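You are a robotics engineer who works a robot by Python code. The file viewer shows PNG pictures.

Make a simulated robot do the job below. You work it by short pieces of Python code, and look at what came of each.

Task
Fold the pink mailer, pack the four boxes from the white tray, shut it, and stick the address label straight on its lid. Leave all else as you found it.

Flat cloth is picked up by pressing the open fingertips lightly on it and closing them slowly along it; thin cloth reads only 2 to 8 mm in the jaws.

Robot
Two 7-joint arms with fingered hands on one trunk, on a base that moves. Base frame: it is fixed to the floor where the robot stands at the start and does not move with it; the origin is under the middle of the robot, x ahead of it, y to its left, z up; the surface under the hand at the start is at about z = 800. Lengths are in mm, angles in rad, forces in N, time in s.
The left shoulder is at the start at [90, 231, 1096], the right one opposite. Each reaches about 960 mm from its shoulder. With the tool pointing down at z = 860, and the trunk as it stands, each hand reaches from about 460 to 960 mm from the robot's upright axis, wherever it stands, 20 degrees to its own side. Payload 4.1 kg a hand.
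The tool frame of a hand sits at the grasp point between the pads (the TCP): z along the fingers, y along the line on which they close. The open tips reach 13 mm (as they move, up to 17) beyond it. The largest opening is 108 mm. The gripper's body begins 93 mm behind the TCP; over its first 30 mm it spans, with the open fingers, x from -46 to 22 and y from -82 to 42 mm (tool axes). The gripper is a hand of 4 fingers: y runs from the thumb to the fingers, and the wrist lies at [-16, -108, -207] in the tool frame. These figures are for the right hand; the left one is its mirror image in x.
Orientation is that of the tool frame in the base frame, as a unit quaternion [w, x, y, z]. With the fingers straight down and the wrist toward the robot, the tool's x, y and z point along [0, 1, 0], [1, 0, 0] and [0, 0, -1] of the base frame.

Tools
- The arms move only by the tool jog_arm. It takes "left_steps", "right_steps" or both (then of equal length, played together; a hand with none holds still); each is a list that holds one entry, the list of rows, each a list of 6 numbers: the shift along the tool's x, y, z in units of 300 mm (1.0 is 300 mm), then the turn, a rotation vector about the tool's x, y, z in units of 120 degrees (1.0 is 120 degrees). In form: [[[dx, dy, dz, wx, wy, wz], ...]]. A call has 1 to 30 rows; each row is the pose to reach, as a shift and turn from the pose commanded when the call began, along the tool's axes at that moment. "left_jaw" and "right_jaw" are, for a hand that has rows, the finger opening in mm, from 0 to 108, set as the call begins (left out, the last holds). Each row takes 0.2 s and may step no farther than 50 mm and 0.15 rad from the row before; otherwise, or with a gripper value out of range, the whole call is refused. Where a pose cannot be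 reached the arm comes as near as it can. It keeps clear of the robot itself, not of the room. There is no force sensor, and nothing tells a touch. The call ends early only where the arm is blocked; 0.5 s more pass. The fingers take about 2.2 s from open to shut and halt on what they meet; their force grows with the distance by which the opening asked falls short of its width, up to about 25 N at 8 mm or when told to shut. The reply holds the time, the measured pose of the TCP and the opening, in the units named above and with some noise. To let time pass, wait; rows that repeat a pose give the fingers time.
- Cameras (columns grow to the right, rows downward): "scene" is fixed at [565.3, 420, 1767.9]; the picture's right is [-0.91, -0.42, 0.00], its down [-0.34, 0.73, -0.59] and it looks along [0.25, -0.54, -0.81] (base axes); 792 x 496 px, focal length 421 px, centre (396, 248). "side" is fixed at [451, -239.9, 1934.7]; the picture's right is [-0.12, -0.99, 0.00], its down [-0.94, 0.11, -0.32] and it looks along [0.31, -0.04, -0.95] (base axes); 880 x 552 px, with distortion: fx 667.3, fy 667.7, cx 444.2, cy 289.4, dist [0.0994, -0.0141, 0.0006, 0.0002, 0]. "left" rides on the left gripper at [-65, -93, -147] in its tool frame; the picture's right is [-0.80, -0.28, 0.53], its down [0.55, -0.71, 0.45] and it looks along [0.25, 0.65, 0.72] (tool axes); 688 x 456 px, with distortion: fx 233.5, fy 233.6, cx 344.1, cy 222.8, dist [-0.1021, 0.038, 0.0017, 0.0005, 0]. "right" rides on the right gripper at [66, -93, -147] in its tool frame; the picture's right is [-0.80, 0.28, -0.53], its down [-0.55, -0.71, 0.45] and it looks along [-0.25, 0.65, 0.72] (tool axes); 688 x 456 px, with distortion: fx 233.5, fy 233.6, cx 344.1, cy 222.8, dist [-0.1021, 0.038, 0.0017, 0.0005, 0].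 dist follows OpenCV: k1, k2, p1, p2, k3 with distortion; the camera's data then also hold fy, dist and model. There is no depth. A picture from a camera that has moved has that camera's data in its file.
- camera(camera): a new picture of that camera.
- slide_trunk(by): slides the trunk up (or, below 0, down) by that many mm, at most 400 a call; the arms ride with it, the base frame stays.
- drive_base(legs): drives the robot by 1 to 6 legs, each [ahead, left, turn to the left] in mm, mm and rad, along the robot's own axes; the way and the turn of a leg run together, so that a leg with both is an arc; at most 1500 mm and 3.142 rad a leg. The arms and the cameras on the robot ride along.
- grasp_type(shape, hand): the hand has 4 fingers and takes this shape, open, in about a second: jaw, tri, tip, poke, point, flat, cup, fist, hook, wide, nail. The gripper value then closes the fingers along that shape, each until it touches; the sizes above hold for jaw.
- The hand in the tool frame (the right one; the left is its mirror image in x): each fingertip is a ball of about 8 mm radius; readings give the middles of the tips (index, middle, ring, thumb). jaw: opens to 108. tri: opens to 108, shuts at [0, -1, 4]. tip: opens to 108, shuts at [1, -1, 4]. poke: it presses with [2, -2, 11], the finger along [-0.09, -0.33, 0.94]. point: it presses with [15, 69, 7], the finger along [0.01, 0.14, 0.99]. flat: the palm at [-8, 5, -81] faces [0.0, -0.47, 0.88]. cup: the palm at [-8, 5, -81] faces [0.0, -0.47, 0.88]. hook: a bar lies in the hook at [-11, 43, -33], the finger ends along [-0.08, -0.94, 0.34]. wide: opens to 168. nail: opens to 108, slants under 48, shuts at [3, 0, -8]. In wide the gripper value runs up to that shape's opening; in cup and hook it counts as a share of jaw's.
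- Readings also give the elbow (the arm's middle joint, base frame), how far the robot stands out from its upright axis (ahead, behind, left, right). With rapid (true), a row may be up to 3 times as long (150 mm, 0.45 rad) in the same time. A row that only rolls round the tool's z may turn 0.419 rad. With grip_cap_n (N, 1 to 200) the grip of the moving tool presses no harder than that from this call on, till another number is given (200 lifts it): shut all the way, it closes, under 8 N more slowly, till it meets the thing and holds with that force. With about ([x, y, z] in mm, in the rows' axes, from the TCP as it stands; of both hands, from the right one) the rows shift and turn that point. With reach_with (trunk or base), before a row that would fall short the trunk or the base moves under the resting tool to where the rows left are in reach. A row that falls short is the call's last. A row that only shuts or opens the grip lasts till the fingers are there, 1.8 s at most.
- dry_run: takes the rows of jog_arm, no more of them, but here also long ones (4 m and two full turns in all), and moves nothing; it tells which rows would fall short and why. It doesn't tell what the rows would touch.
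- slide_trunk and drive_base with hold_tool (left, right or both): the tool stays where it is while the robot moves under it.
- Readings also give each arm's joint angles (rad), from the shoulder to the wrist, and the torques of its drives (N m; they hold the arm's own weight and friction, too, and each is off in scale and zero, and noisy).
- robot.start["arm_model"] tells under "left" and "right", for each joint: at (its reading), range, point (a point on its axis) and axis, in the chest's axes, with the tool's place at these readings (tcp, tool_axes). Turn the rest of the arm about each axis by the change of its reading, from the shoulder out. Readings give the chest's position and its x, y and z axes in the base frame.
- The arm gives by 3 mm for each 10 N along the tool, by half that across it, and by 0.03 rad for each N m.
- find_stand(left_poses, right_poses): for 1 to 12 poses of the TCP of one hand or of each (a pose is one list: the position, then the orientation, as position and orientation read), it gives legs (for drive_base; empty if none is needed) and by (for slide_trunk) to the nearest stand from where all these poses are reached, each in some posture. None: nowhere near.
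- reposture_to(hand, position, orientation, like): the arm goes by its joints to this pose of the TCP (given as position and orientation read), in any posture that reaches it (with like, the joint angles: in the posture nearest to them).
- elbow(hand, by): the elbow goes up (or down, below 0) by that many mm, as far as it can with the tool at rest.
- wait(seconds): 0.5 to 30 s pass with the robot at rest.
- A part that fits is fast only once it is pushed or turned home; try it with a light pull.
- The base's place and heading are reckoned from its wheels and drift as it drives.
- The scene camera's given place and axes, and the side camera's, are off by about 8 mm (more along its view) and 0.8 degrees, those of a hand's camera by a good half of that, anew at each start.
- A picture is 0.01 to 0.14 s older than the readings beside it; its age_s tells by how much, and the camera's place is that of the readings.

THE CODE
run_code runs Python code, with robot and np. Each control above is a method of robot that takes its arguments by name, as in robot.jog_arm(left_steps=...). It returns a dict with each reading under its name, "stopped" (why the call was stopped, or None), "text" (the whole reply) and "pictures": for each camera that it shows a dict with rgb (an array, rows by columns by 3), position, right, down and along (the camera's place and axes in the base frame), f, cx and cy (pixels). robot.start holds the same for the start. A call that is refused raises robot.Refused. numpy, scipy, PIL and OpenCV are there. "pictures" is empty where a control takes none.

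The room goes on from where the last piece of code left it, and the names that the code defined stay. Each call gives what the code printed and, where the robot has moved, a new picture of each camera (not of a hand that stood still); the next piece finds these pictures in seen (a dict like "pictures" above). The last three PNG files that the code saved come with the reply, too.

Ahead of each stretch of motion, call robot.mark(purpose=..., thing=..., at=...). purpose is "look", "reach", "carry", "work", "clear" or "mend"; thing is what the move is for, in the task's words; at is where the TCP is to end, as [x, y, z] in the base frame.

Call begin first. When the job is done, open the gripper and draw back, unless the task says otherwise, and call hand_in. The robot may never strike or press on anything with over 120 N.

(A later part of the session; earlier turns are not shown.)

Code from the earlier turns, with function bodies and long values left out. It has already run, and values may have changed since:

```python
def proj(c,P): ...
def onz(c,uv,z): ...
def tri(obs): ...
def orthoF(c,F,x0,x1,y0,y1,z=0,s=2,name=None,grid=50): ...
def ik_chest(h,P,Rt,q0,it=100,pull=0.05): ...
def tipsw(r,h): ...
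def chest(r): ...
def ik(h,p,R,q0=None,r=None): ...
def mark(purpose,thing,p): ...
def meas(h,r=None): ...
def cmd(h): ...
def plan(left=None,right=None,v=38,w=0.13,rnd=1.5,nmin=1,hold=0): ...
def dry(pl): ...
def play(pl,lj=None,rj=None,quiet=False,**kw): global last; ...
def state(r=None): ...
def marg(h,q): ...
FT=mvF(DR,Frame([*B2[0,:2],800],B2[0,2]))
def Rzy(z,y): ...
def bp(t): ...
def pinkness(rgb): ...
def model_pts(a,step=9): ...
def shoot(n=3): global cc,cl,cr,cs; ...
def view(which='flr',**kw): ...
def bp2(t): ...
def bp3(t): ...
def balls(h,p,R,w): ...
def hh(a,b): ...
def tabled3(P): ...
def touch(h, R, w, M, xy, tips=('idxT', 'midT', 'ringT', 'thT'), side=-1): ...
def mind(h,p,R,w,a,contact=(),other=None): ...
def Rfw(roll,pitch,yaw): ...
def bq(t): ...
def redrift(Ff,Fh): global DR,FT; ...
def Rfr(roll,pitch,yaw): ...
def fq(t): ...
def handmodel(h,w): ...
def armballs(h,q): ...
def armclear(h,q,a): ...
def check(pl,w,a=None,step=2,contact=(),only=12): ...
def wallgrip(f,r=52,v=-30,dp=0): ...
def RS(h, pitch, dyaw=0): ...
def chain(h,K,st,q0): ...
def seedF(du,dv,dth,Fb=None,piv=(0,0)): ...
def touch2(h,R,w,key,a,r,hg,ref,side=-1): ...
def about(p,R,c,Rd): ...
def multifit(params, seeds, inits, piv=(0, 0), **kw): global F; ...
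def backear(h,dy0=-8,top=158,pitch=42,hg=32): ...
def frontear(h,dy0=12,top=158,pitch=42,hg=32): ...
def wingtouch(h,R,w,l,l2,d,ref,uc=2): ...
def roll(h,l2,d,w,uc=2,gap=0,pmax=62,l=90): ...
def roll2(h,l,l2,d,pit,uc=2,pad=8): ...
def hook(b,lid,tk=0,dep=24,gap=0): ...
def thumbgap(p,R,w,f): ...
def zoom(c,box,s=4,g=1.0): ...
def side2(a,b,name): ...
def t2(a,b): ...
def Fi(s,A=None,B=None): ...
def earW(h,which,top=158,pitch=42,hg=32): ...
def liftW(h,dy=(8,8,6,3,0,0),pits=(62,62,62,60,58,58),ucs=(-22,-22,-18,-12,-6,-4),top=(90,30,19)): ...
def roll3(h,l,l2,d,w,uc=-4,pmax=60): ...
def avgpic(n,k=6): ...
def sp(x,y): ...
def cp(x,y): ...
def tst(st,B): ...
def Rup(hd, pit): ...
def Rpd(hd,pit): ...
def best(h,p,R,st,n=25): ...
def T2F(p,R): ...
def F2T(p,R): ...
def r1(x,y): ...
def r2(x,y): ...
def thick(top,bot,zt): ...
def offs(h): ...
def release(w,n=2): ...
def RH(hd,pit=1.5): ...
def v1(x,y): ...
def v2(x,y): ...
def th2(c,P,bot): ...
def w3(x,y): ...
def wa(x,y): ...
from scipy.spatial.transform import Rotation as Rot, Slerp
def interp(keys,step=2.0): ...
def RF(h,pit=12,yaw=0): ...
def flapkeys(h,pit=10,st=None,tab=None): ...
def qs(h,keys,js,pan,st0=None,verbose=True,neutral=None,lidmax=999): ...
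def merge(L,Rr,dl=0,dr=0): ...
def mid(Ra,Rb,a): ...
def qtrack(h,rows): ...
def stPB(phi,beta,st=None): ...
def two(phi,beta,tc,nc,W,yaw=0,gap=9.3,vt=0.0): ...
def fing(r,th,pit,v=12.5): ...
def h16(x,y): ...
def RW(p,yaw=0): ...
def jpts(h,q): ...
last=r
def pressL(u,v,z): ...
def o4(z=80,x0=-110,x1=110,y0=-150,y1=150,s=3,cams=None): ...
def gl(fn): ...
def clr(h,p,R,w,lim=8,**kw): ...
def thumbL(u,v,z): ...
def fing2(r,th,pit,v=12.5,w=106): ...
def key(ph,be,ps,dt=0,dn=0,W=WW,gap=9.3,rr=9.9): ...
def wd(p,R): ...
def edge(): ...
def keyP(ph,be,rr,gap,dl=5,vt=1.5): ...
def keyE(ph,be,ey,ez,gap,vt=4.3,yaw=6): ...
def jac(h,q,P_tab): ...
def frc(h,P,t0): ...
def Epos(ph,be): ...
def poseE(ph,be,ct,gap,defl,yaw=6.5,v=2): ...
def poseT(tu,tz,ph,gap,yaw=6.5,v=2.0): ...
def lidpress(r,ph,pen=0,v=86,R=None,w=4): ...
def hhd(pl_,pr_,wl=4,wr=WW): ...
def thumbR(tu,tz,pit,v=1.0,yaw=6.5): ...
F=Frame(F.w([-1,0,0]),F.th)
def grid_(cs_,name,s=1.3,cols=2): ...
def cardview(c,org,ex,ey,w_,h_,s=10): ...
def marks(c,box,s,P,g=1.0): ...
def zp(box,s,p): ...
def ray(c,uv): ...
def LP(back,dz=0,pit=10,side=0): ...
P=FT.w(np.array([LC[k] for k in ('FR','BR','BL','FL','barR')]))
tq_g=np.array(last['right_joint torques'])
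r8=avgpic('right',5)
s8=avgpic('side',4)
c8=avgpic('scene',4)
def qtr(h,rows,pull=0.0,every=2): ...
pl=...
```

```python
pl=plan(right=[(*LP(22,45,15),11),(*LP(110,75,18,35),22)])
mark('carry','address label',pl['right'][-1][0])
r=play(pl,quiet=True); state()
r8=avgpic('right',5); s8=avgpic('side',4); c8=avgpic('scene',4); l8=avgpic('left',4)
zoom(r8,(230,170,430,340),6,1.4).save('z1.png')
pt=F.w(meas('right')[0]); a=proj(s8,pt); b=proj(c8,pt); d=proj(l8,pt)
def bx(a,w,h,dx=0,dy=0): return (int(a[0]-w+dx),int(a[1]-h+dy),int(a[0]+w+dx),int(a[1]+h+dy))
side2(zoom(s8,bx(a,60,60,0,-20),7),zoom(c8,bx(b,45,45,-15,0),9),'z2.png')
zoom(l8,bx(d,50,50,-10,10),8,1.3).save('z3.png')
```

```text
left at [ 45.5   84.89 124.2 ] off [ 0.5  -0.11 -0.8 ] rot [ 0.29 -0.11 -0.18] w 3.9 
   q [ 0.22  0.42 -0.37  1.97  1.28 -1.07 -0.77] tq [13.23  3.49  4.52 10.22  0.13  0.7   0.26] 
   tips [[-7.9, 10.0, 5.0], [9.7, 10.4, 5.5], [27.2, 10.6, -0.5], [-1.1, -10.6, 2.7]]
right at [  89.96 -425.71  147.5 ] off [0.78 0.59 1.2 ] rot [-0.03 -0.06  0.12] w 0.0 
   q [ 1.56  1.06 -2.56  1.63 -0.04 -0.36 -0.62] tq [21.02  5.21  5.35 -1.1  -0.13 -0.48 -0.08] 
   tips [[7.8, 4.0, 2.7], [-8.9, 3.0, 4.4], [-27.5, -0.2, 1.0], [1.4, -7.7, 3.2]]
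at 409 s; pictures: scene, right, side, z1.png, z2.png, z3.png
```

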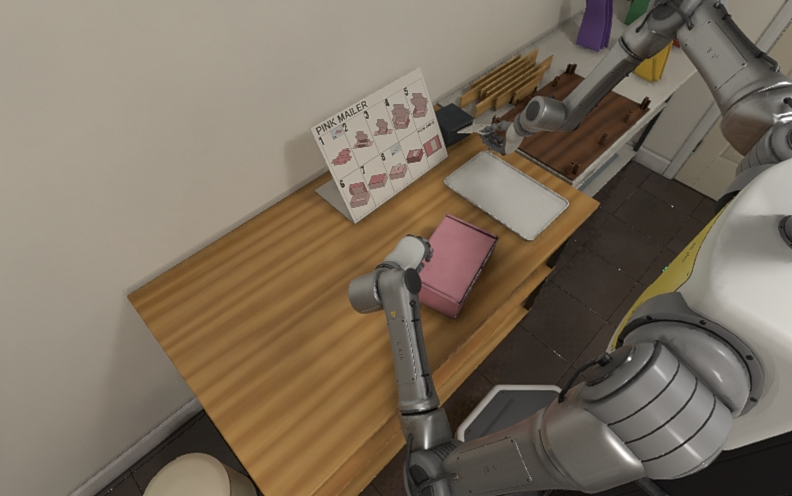

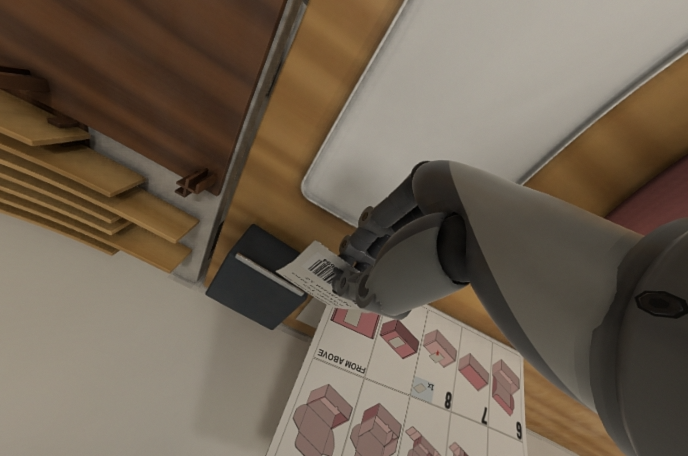

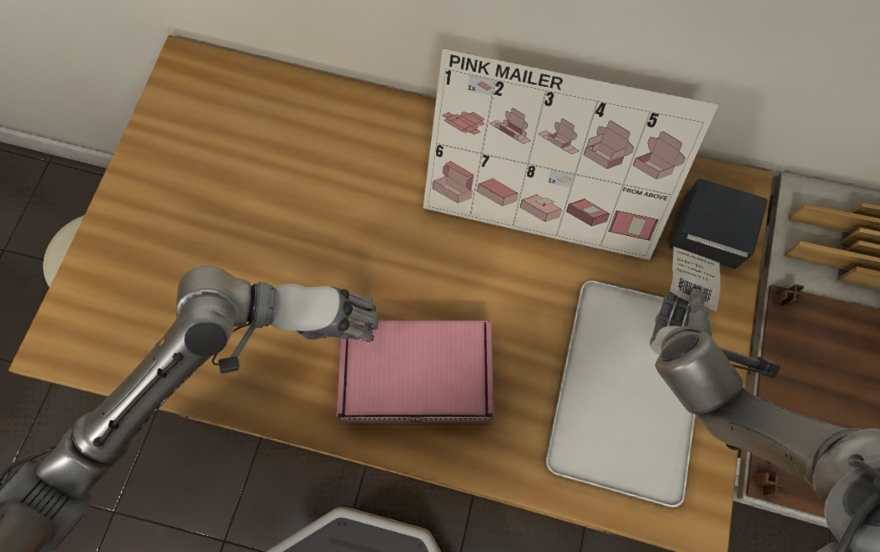

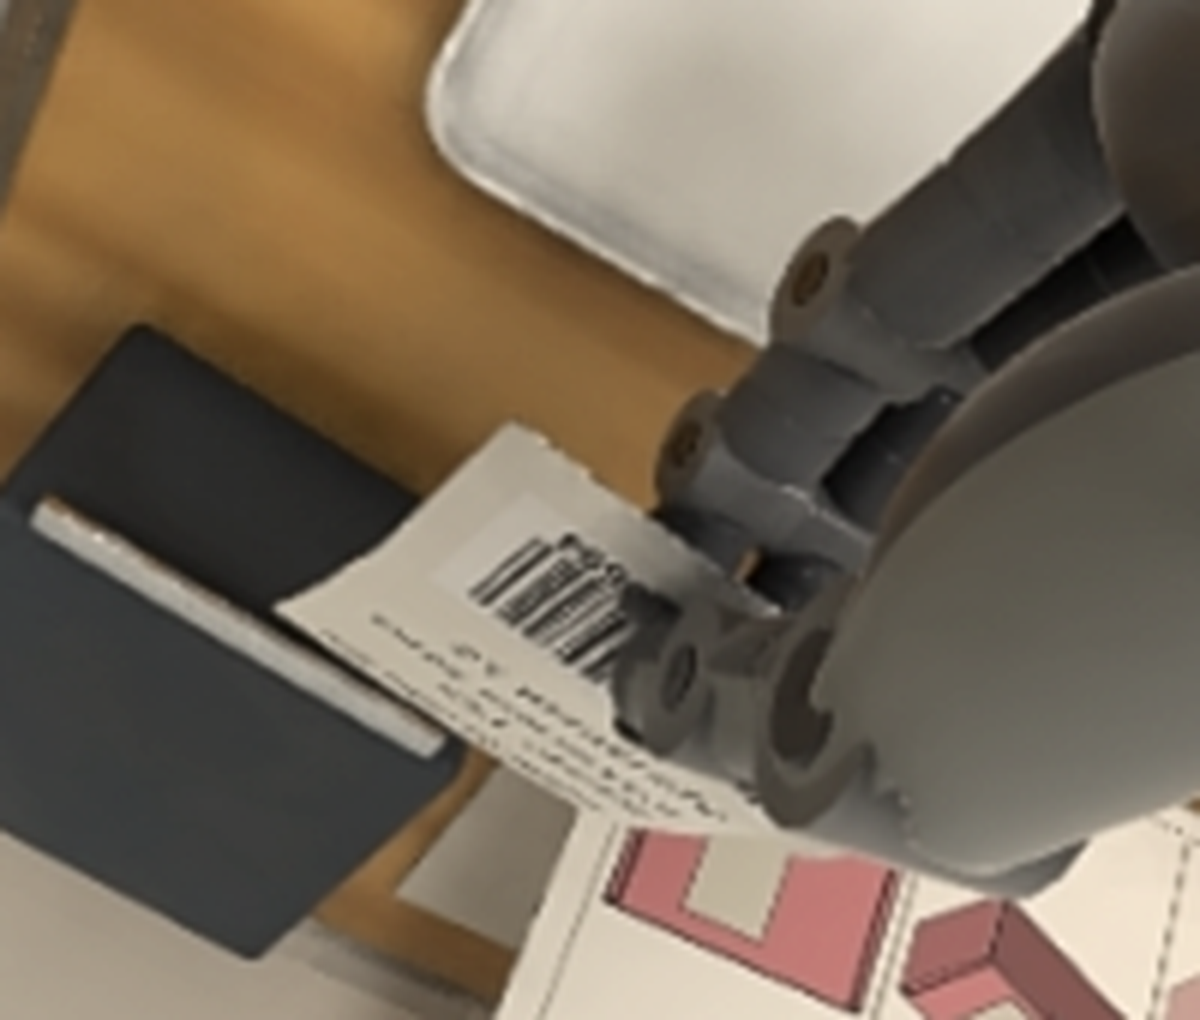

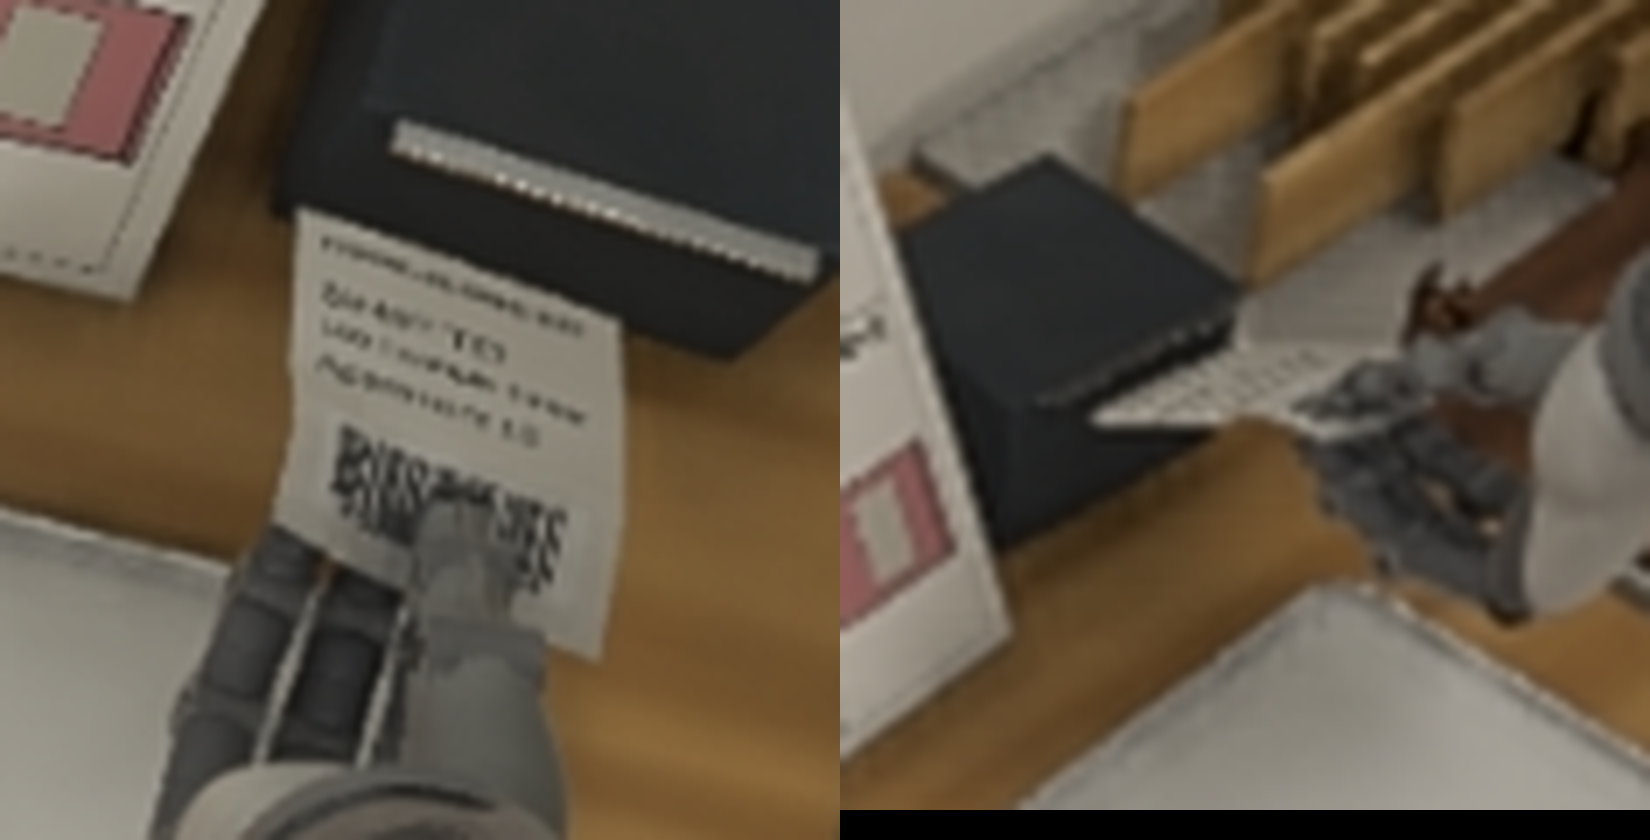

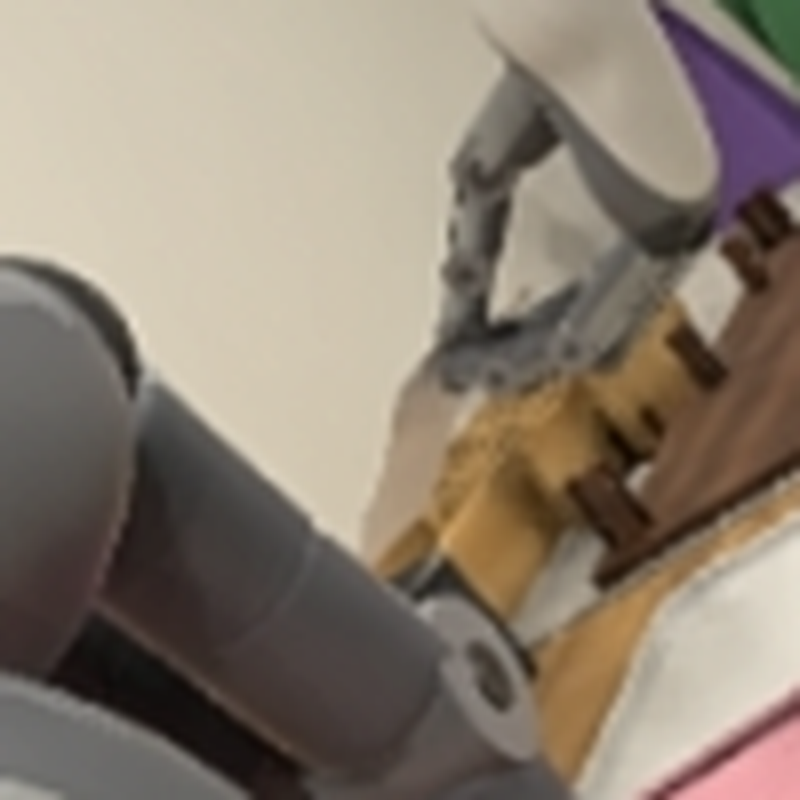

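```python
bR=(230,170); bS=bx(a,60,60,0,-20)[:2]; bC=bx(b,45,45,-15,0)[:2]
obs={'BR':[(r8,zp(bR,6,(272,607))),(s8,zp(bS,7,(620,318))),(c8,zp(bC,9,(395,347)))],
'BL':[(s8,zp(bS,7,(296,208))),(c8,zp(bC,9,(248,422)))],
'FR':[(r8,zp(bR,6,(515,422))),(s8,zp(bS,7,(598,660)))],
'FL':[(s8,zp(bS,7,(272,520))),(c8,zp(bC,9,(465,437)))]}
pm,Rm=meas('right'); LT={}
for k,o in obs.items():
    p,res=tri(o); LT[k]=Rm.T@(F.l(p)-pm); print(k,FT.l(p).round(1),'tool',LT[k].round(1),res)
Rg=Rup(0,18)
for k in LT: print(k,(Rg@LT[k]).round(1))
print(np.linalg.norm(LT['BR']-LT['BL']),np.linalg.norm(LT['BR']-LT['FR']),np.linalg.norm(LT['BL']-LT['FL']))
```

```text
BR [ 258.6 -775.    95.8] tool [ 38.6  19.1 108.8] [array([-0.8,  0.3]), array([-0.4, -0.2]), array([0.2, 0.2])]
BL [ 265.  -698.7  101.2] tool [-38.   14.2 106.4] [array([-0. , -0.1]), array([0., 0.])]
FR [ 153.2 -764.5  146.8] tool [37.9  3.3 -7.7] [array([-1.3,  0.7]), array([-0.6,  0.4])]
FL [ 169.2 -691.6  152.4] tool [-36.2  -4.9  -0.8] [array([-0.1, -2. ]), array([0.8, 0.5])]
BR [ 97.6 -38.6 -51.8]
BL [ 96.8  38.  -46.4]
FR [ -8.3 -37.9  -0.7]
FL [ 0.8 36.2  4.9]
76.7675290751407 117.53573769228687 108.82703733743492
at 409 s; pictures: none, as the robot has not moved
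```

```python
ch=(LT['BR']+LT['BL'])/2; chd=ch/np.linalg.norm(ch)
def RL(pit,yaw=0,roll=-4):
    return Rup(yaw,pit)@Rot.from_rotvec(chd*np.radians(roll)).as_matrix()
for ro in(-4,4): print(ro,[(RL(22,0,ro)@LT[k]).round(1) for k in LT])
for pit in (18,22,25,30):
    for p in [(-40,-19.6,150),(-46,-19.6,116),(-80,-19.6,122)]:
        q,e,er=ik('right',np.array(p,float),RL(pit),[0.9,0.87,-1.73,2.4,0.11,-1.46,-1.43]); print(pit,p,q.round(2),round(marg('right',q),2),round(e,1), clr('right',p,RL(pit),12,lim=6)[:3])
```

```text
-4 [array([ 95.1, -38.6, -56.2]), array([ 91.9,  38.1, -55.3]), array([ -7. , -38.1,   2.1]), array([-0.2, 36.4,  2.6])]
4 [array([ 92.3, -38.3, -60.8]), array([ 94.7,  37.7, -50.7]), array([ -9.7, -37.5,  -2.4]), array([ 2.4, 35.8,  6.9])]
18 (-40, -19.6, 150) [ 0.76  0.69 -1.61  2.34  0.08 -1.58 -1.6 ] 0.27 0.0 []
18 (-46, -19.6, 116) [ 0.63  0.67 -1.56  2.26 -0.01 -1.53 -1.68] 0.35 0.0 ['mid2-f 2i', 'mid2-lid 2o', 'mid2-tuck 2o']
18 (-80, -19.6, 122) [ 0.51  0.67 -1.53  2.33 -0.09 -1.59 -1.75] 0.28 0.0 []
22 (-40, -19.6, 150) [ 0.89  0.71 -1.68  2.36  0.22 -1.55 -1.51] 0.25 0.0 []
22 (-46, -19.6, 116) [ 0.74  0.69 -1.62  2.28  0.12 -1.53 -1.6 ] 0.33 0.0 ['mid2-f 4i', 'mid2-lid 5o', 'mid2-tuck 5o']
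22 (-80, -19.6, 122) [ 0.65  0.69 -1.61  2.36  0.05 -1.61 -1.64] 0.25 0.0 []
25 (-40, -19.6, 150) [ 0.96  0.72 -1.71  2.37  0.31 -1.53 -1.47] 0.24 0.0 []
25 (-46, -19.6, 116) [ 0.83  0.69 -1.67  2.3   0.22 -1.51 -1.55] 0.31 0.0 ['mid2-f 6o', 'mid2-lid 6o']
25 (-80, -19.6, 122) [ 0.76  0.7  -1.67  2.38  0.15 -1.59 -1.55] 0.23 0.0 []
30 (-40, -19.6, 150) [ 1.06  0.72 -1.73  2.37  0.47 -1.48 -1.43] 0.24 0.0 []
30 (-46, -19.6, 116) [ 0.94  0.7  -1.71  2.31  0.38 -1.48 -1.49] 0.3 0.0 []
30 (-80, -19.6, 122) [ 0.9   0.72 -1.74  2.39  0.32 -1.55 -1.46] 0.22 0.0 []
at 409 s; pictures: none, as the robot has not moved
```

```python
Rh=RL(25)
print([(Rh@LT[k]).round(1) for k in LT])
pl=plan(right=[((35,-290,172),mid(cmd('right')[1],Rh,0.4),30),((-25,-110,175),mid(cmd('right')[1],Rh,0.9),32),((-34,-35,170),Rh,24),((-34,-19.6,157),Rh,14)],rnd=2)
check(pl,{'right':0,'left':4},only=15)
print(hhd(cmd('left'),pl['right'][-1],4,0))
ext={'right':pl['right']+[(np.array([-46,-19.6,116.]),Rh),(np.array([-80,-19.6,122.]),Rh)]}
dry(ext)
```

```text
[array([ 92. , -38.6, -61.1]), array([ 88.9,  38.1, -60.1]), array([ -6.9, -38.1,   2.5]), array([-0. , 36.4,  2.6])]
(82.3, 'idx2', 'ringT')
rows 20 every row is in reach
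right fingertips at the last pose, as now bent (base frame): [[606.0, -227.0, 918.0], [609.0, -210.0, 917.0], [608.0, -192.0, 920.0], [612.0, -220.0, 928.0]]
at 409 s; pictures: scene, side
```

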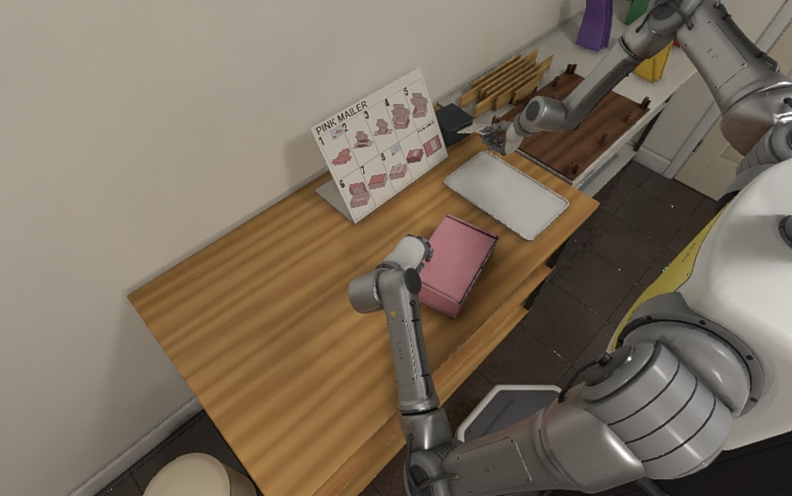

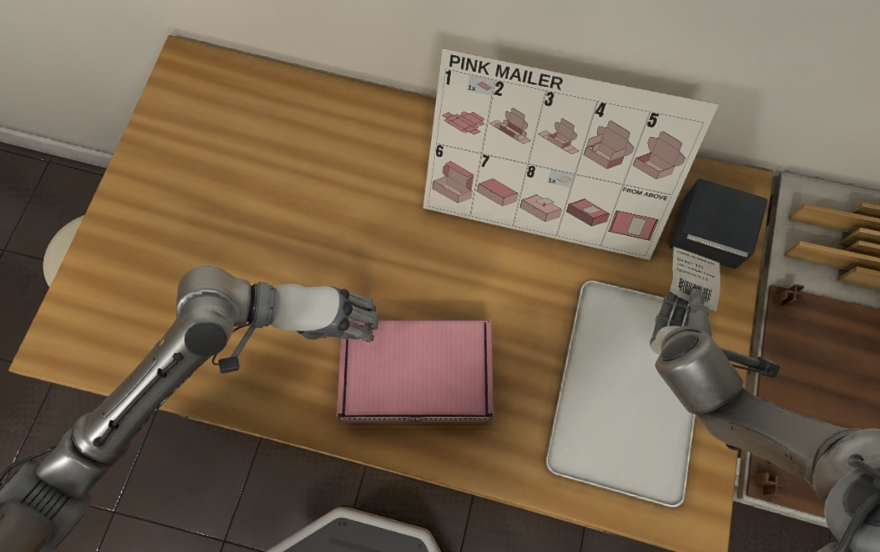

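```python
sRef=avgpic('side',10); cRef=avgpic('scene',10); lRef=avgpic('left',6)
a_=zoom(sRef,(505,160,685,260),8,1.2); a_.save('z1.png')
im=zoom(avgpic('right',8),(290,295,490,410),7,1.5).rotate(180); im.save('z2.png')
orthoF(sRef,F,-110,110,-140,140,z=80,s=4,grid=20,name='z3.png');
```

```text
at 409 s; pictures: z1.png, z2.png, z3.png
```

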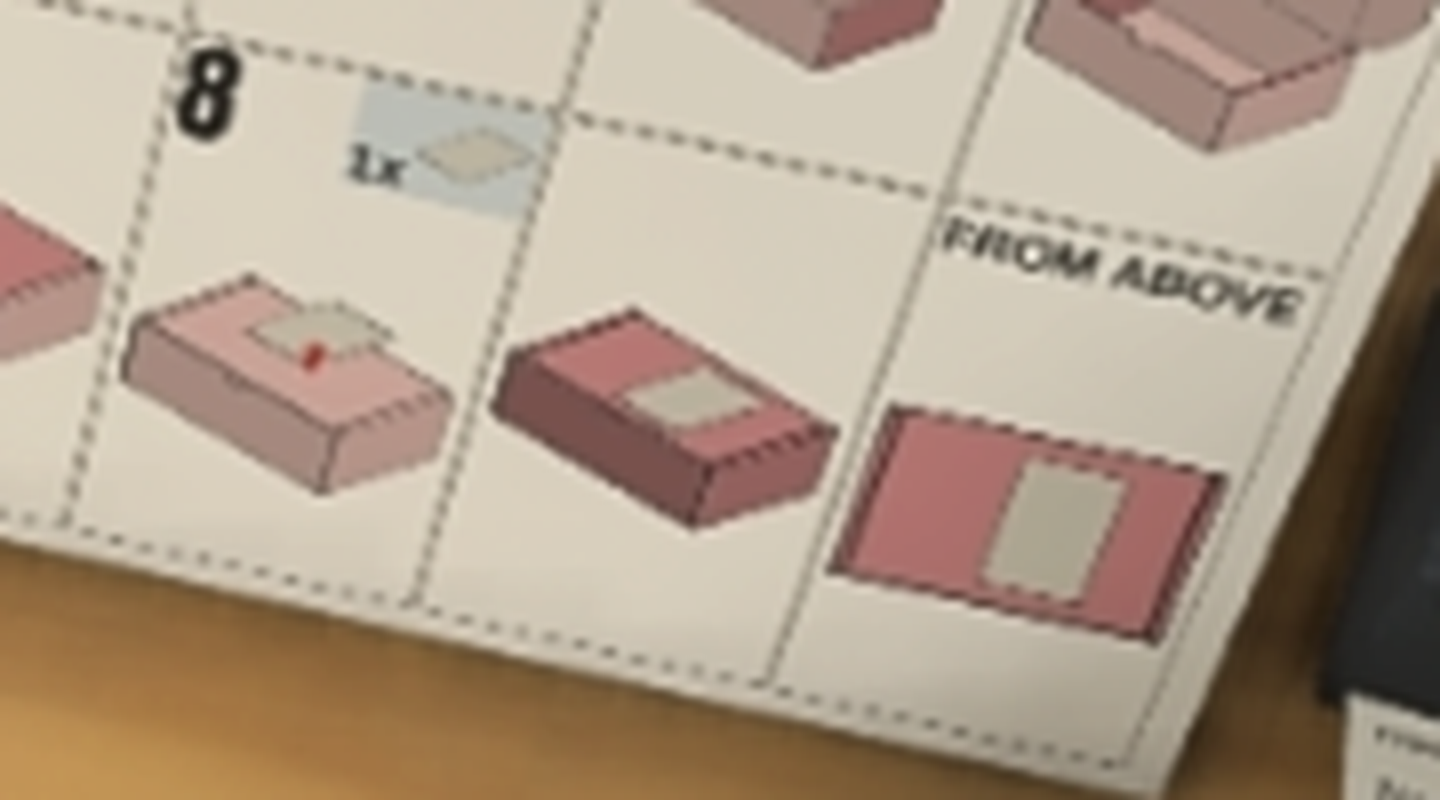

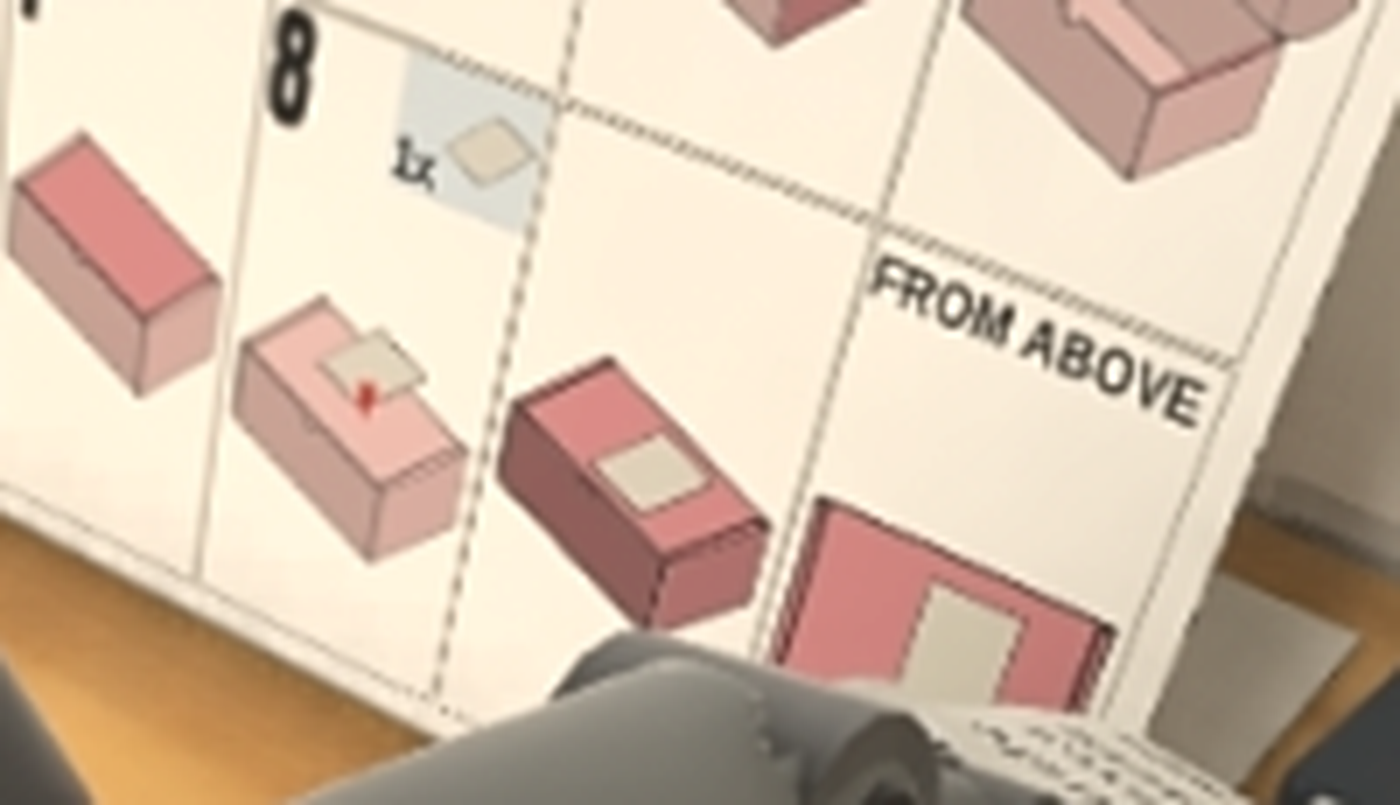

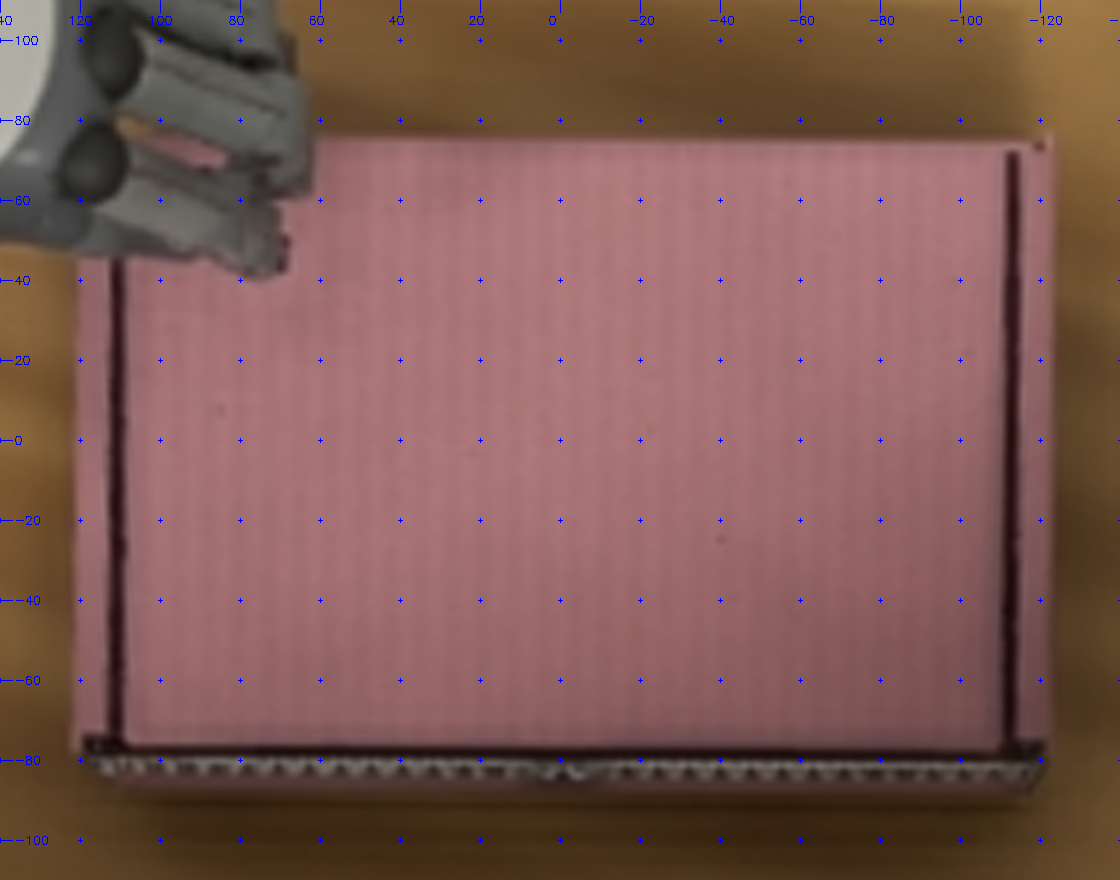

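```python
mark('carry','address label',pl['right'][-1][0])
r=play(pl,quiet=True); state()
r8=avgpic('right',6); s8=avgpic('side',6); c8=avgpic('scene',6); l8=avgpic('left',6)
pm,Rm=meas('right'); P=F.w(np.array([pm+Rm@LT[k] for k in ('BR','BL','FR','FL')]))
print(F.l(P).round(1))
def sh4(P,cen=None):
    global bR,bS,bC,bL
    cen=P.mean(0) if cen is None else F.w(cen)
    bR=bx(proj(r8,cen),90,70); bS=bx(proj(s8,cen),55,55); bC=bx(proj(c8,cen),42,42); bL=bx(proj(l8,cen),100,85)
    marks(r8,bR,7,P,1.4).save('z1.png'); side2(marks(s8,bS,7,P),marks(c8,bC,9,P),'z2.png'); marks(l8,bL,6,P,1.3).save('z3.png')
sh4(P)
```

```text
left at [ 44.51  84.8  124.6 ] off [-0.49 -0.2  -0.4 ] rot [ 0.18 -0.15 -0.29] w 3.9 
   q [ 0.22  0.42 -0.37  1.96  1.28 -1.06 -0.78] tq [12.91  3.85  4.56  9.67  0.14  0.69  0.25] 
   tips [[-7.9, 10.0, 5.0], [9.7, 10.4, 5.5], [27.2, 10.6, -0.5], [-1.1, -10.6, 2.7]]
right at [-34.1  -19.38 158.5 ] off [-0.1   0.22  1.5 ] rot [ 0.04 -0.15 -0.06] w 0.0 
   q [ 1.41  0.66 -2.13  2.37  0.35 -1.3  -1.05] tq [17.66  3.58  6.54  5.14 -1.13 -0.17 -0.07] 
   tips [[7.8, 4.0, 2.7], [-10.2, 2.4, 4.5], [-27.5, -0.2, 1.0], [0.4, -8.9, 2.4]]
[[ 58.  -58.1  97.6]
 [ 55.   18.6  98.7]
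 [-41.  -57.4 160.9]
 [-34.1  17.  161.1]]
at 414 s; pictures: scene, right, side, z1.png, z2.png, z3.png
```

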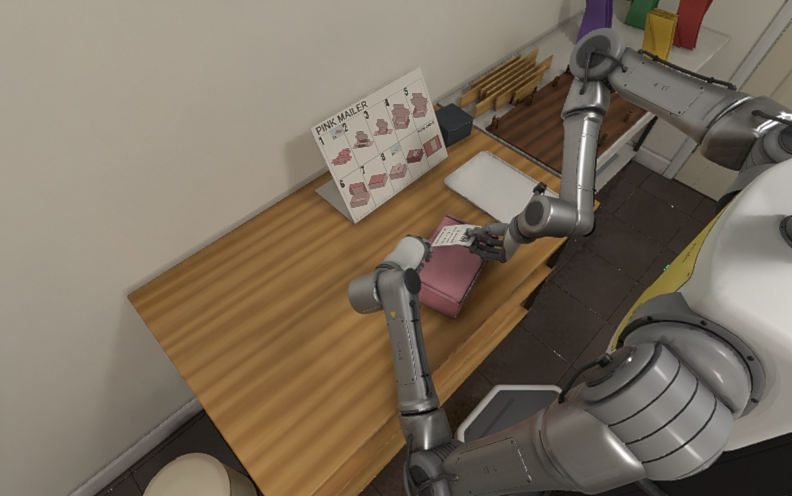

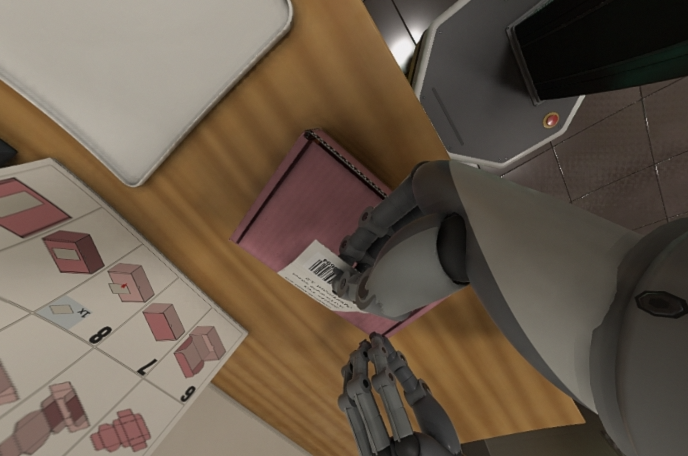

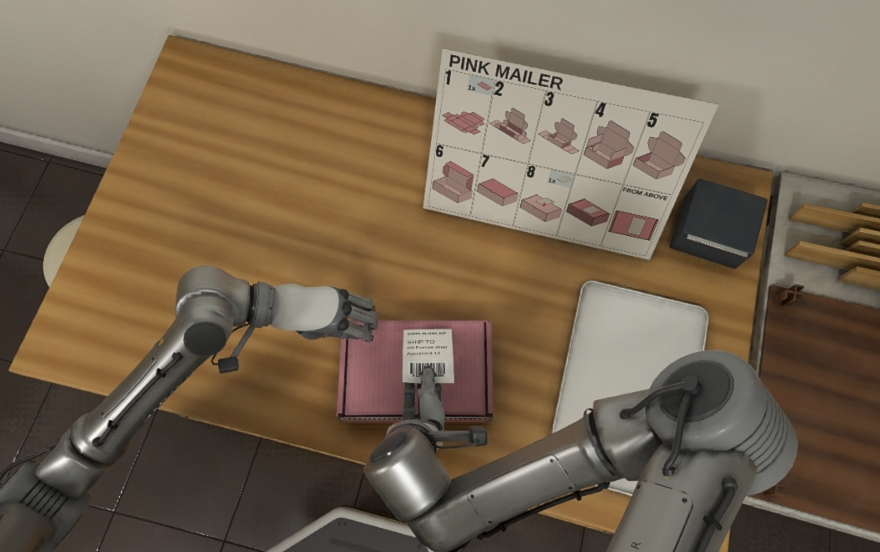

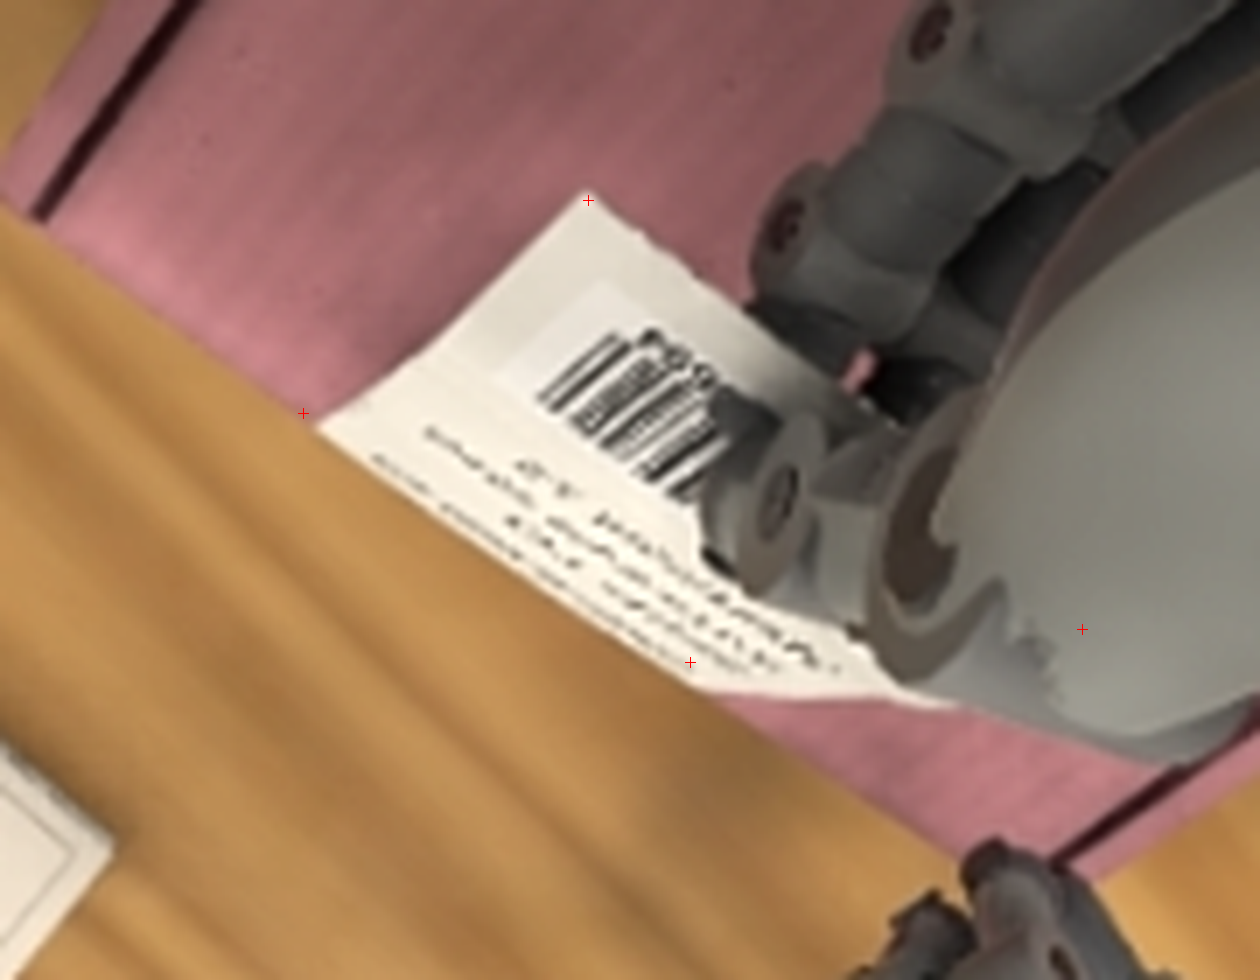

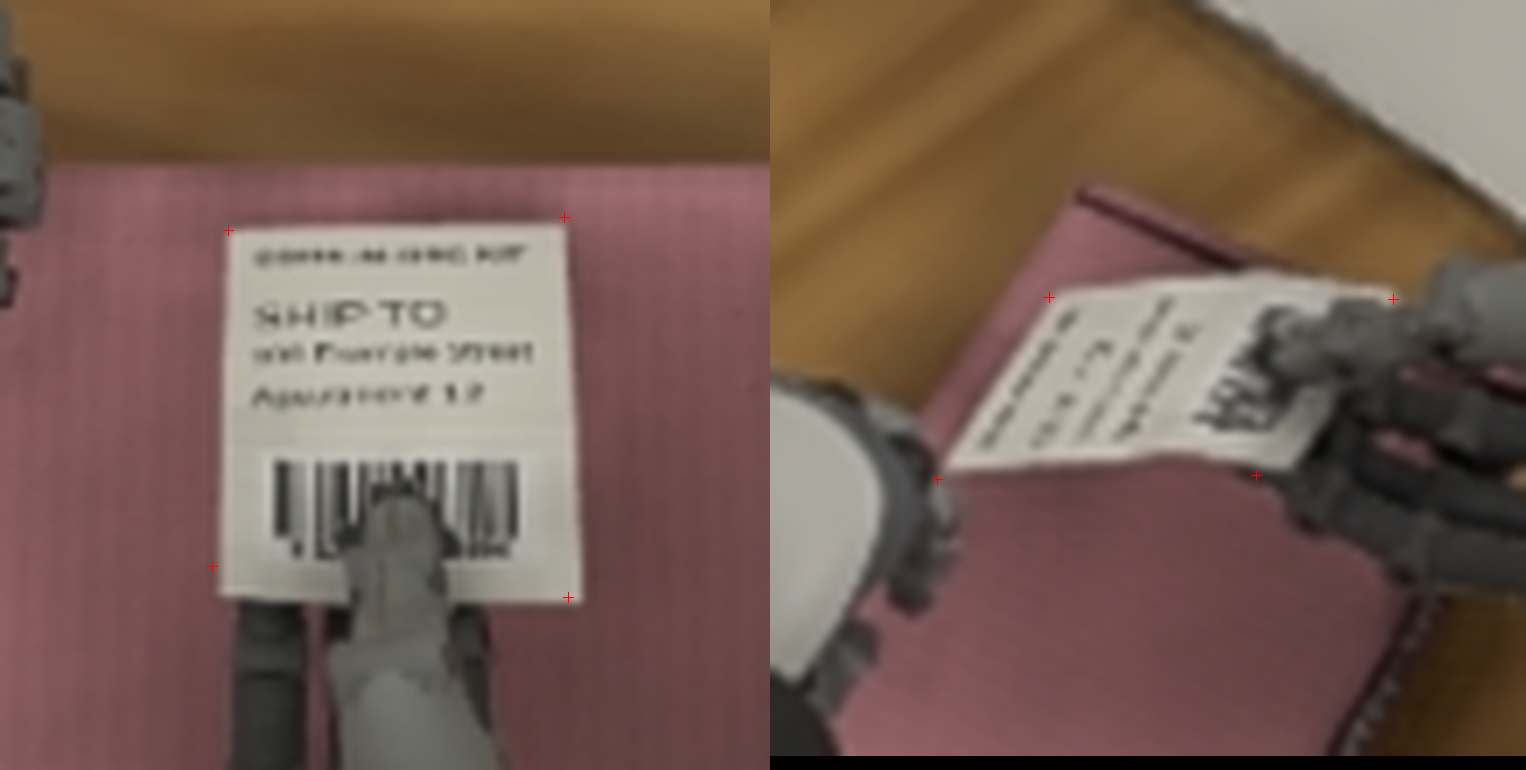

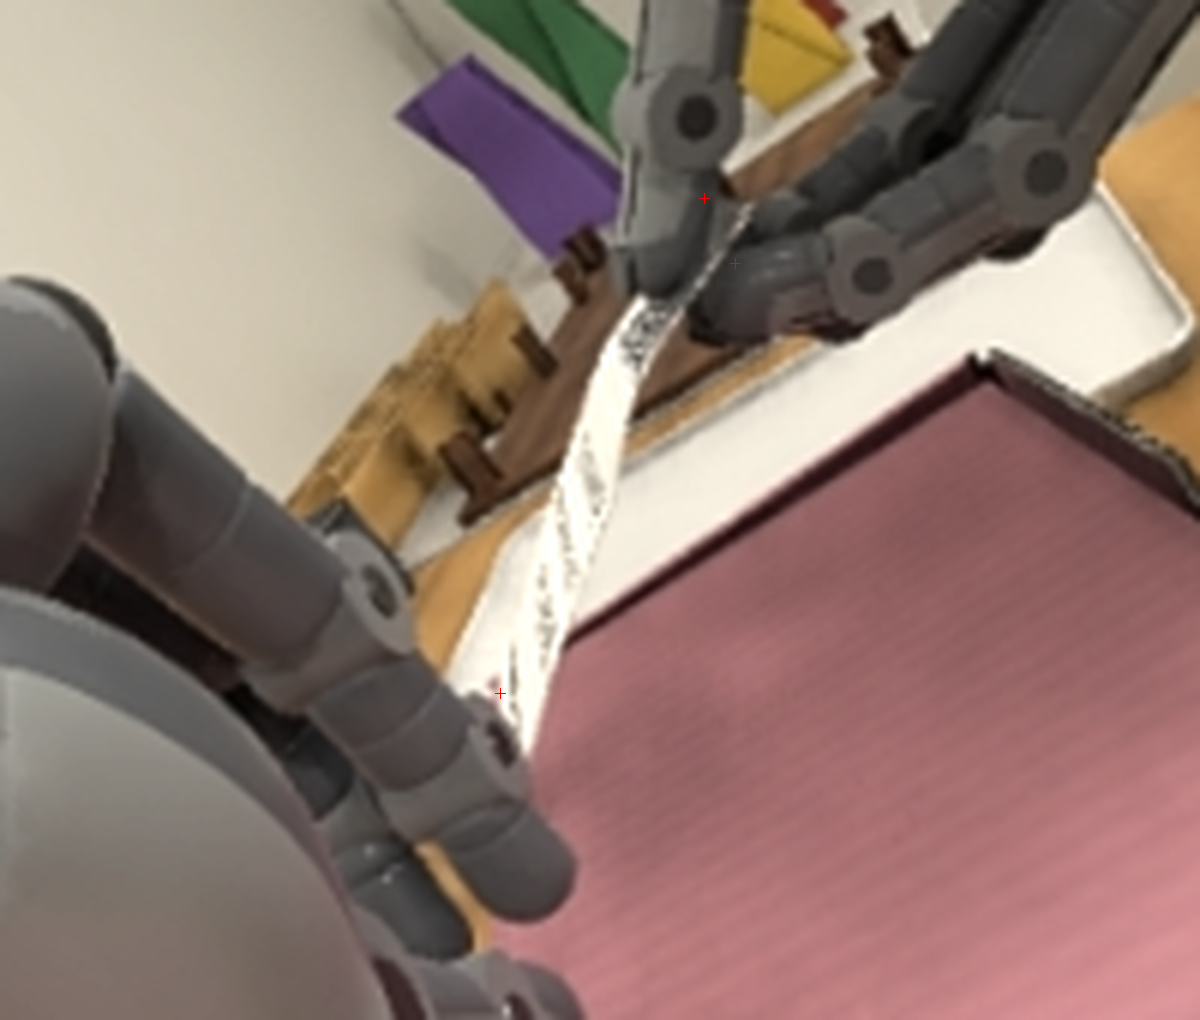

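```python
obs={'BR':[(r8,zp(bR,7,(316,428))),(s8,zp(bS,7,(564,222))),(c8,zp(bC,9,(282,291)))],
'BL':[(r8,zp(bR,7,(705,692))),(s8,zp(bS,7,(229,228))),(c8,zp(bC,9,(173,470)))],
'FR':[(r8,zp(bR,7,(587,190))),(s8,zp(bS,7,(582,603))),(c8,zp(bC,9,(630,290)))],
'FL':[(l8,zp(bL,6,(752,203))),(s8,zp(bS,7,(220,596))),(c8,zp(bC,9,(522,472)))]}
LF={}
for k,o in obs.items():
    p,res=tri(o); LF[k]=F.l(p); print(k,LF[k].round(1),'tool',(Rm.T@(LF[k]-pm)).round(1),res, 'side only',F.l(onz(s8,o[1][1][None],p[2])[0]).round(1))
orthoF(s8,F,-70,90,-130,60,z=100,s=6,grid=20,name='z1.png')
o4(80,-110,110,-150,150,2.5,cams=[s8,r8,l8,c8])
```

```text
BR [ 56.  -56.9 102.1] tool [ 37.6  15.9 105.1] [array([-1.4, -0.3]), array([-0.8, -0.2]), array([0.3, 0.3])] side only [ 55.6 -58.1 102.1]
BL [ 53.1  19.6 105.7] tool [-38.6   8.6 101.7] [array([-1.3, -0.3]), array([-1. ,  0.4]), array([ 0.1, -0.1])] side only [ 53.7  18.1 105.7]
FR [-42.5 -59.5 162.9] tool [39.9  2.3 -9.8] [array([-1.5, -0.3]), array([-0.6, -0.2]), array([0.2, 0.1])] side only [-42.7 -60.4 162.9]
FL [-41.9  15.  166.6] tool [-34.1  -6.4 -10.1] [array([ 0.6, -0.2]), array([-0. ,  0.3]), array([-0.3, -0.3])] side only [-41.5  14.9 166.6]
at 414 s; pictures: z1.png, z2.png
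```

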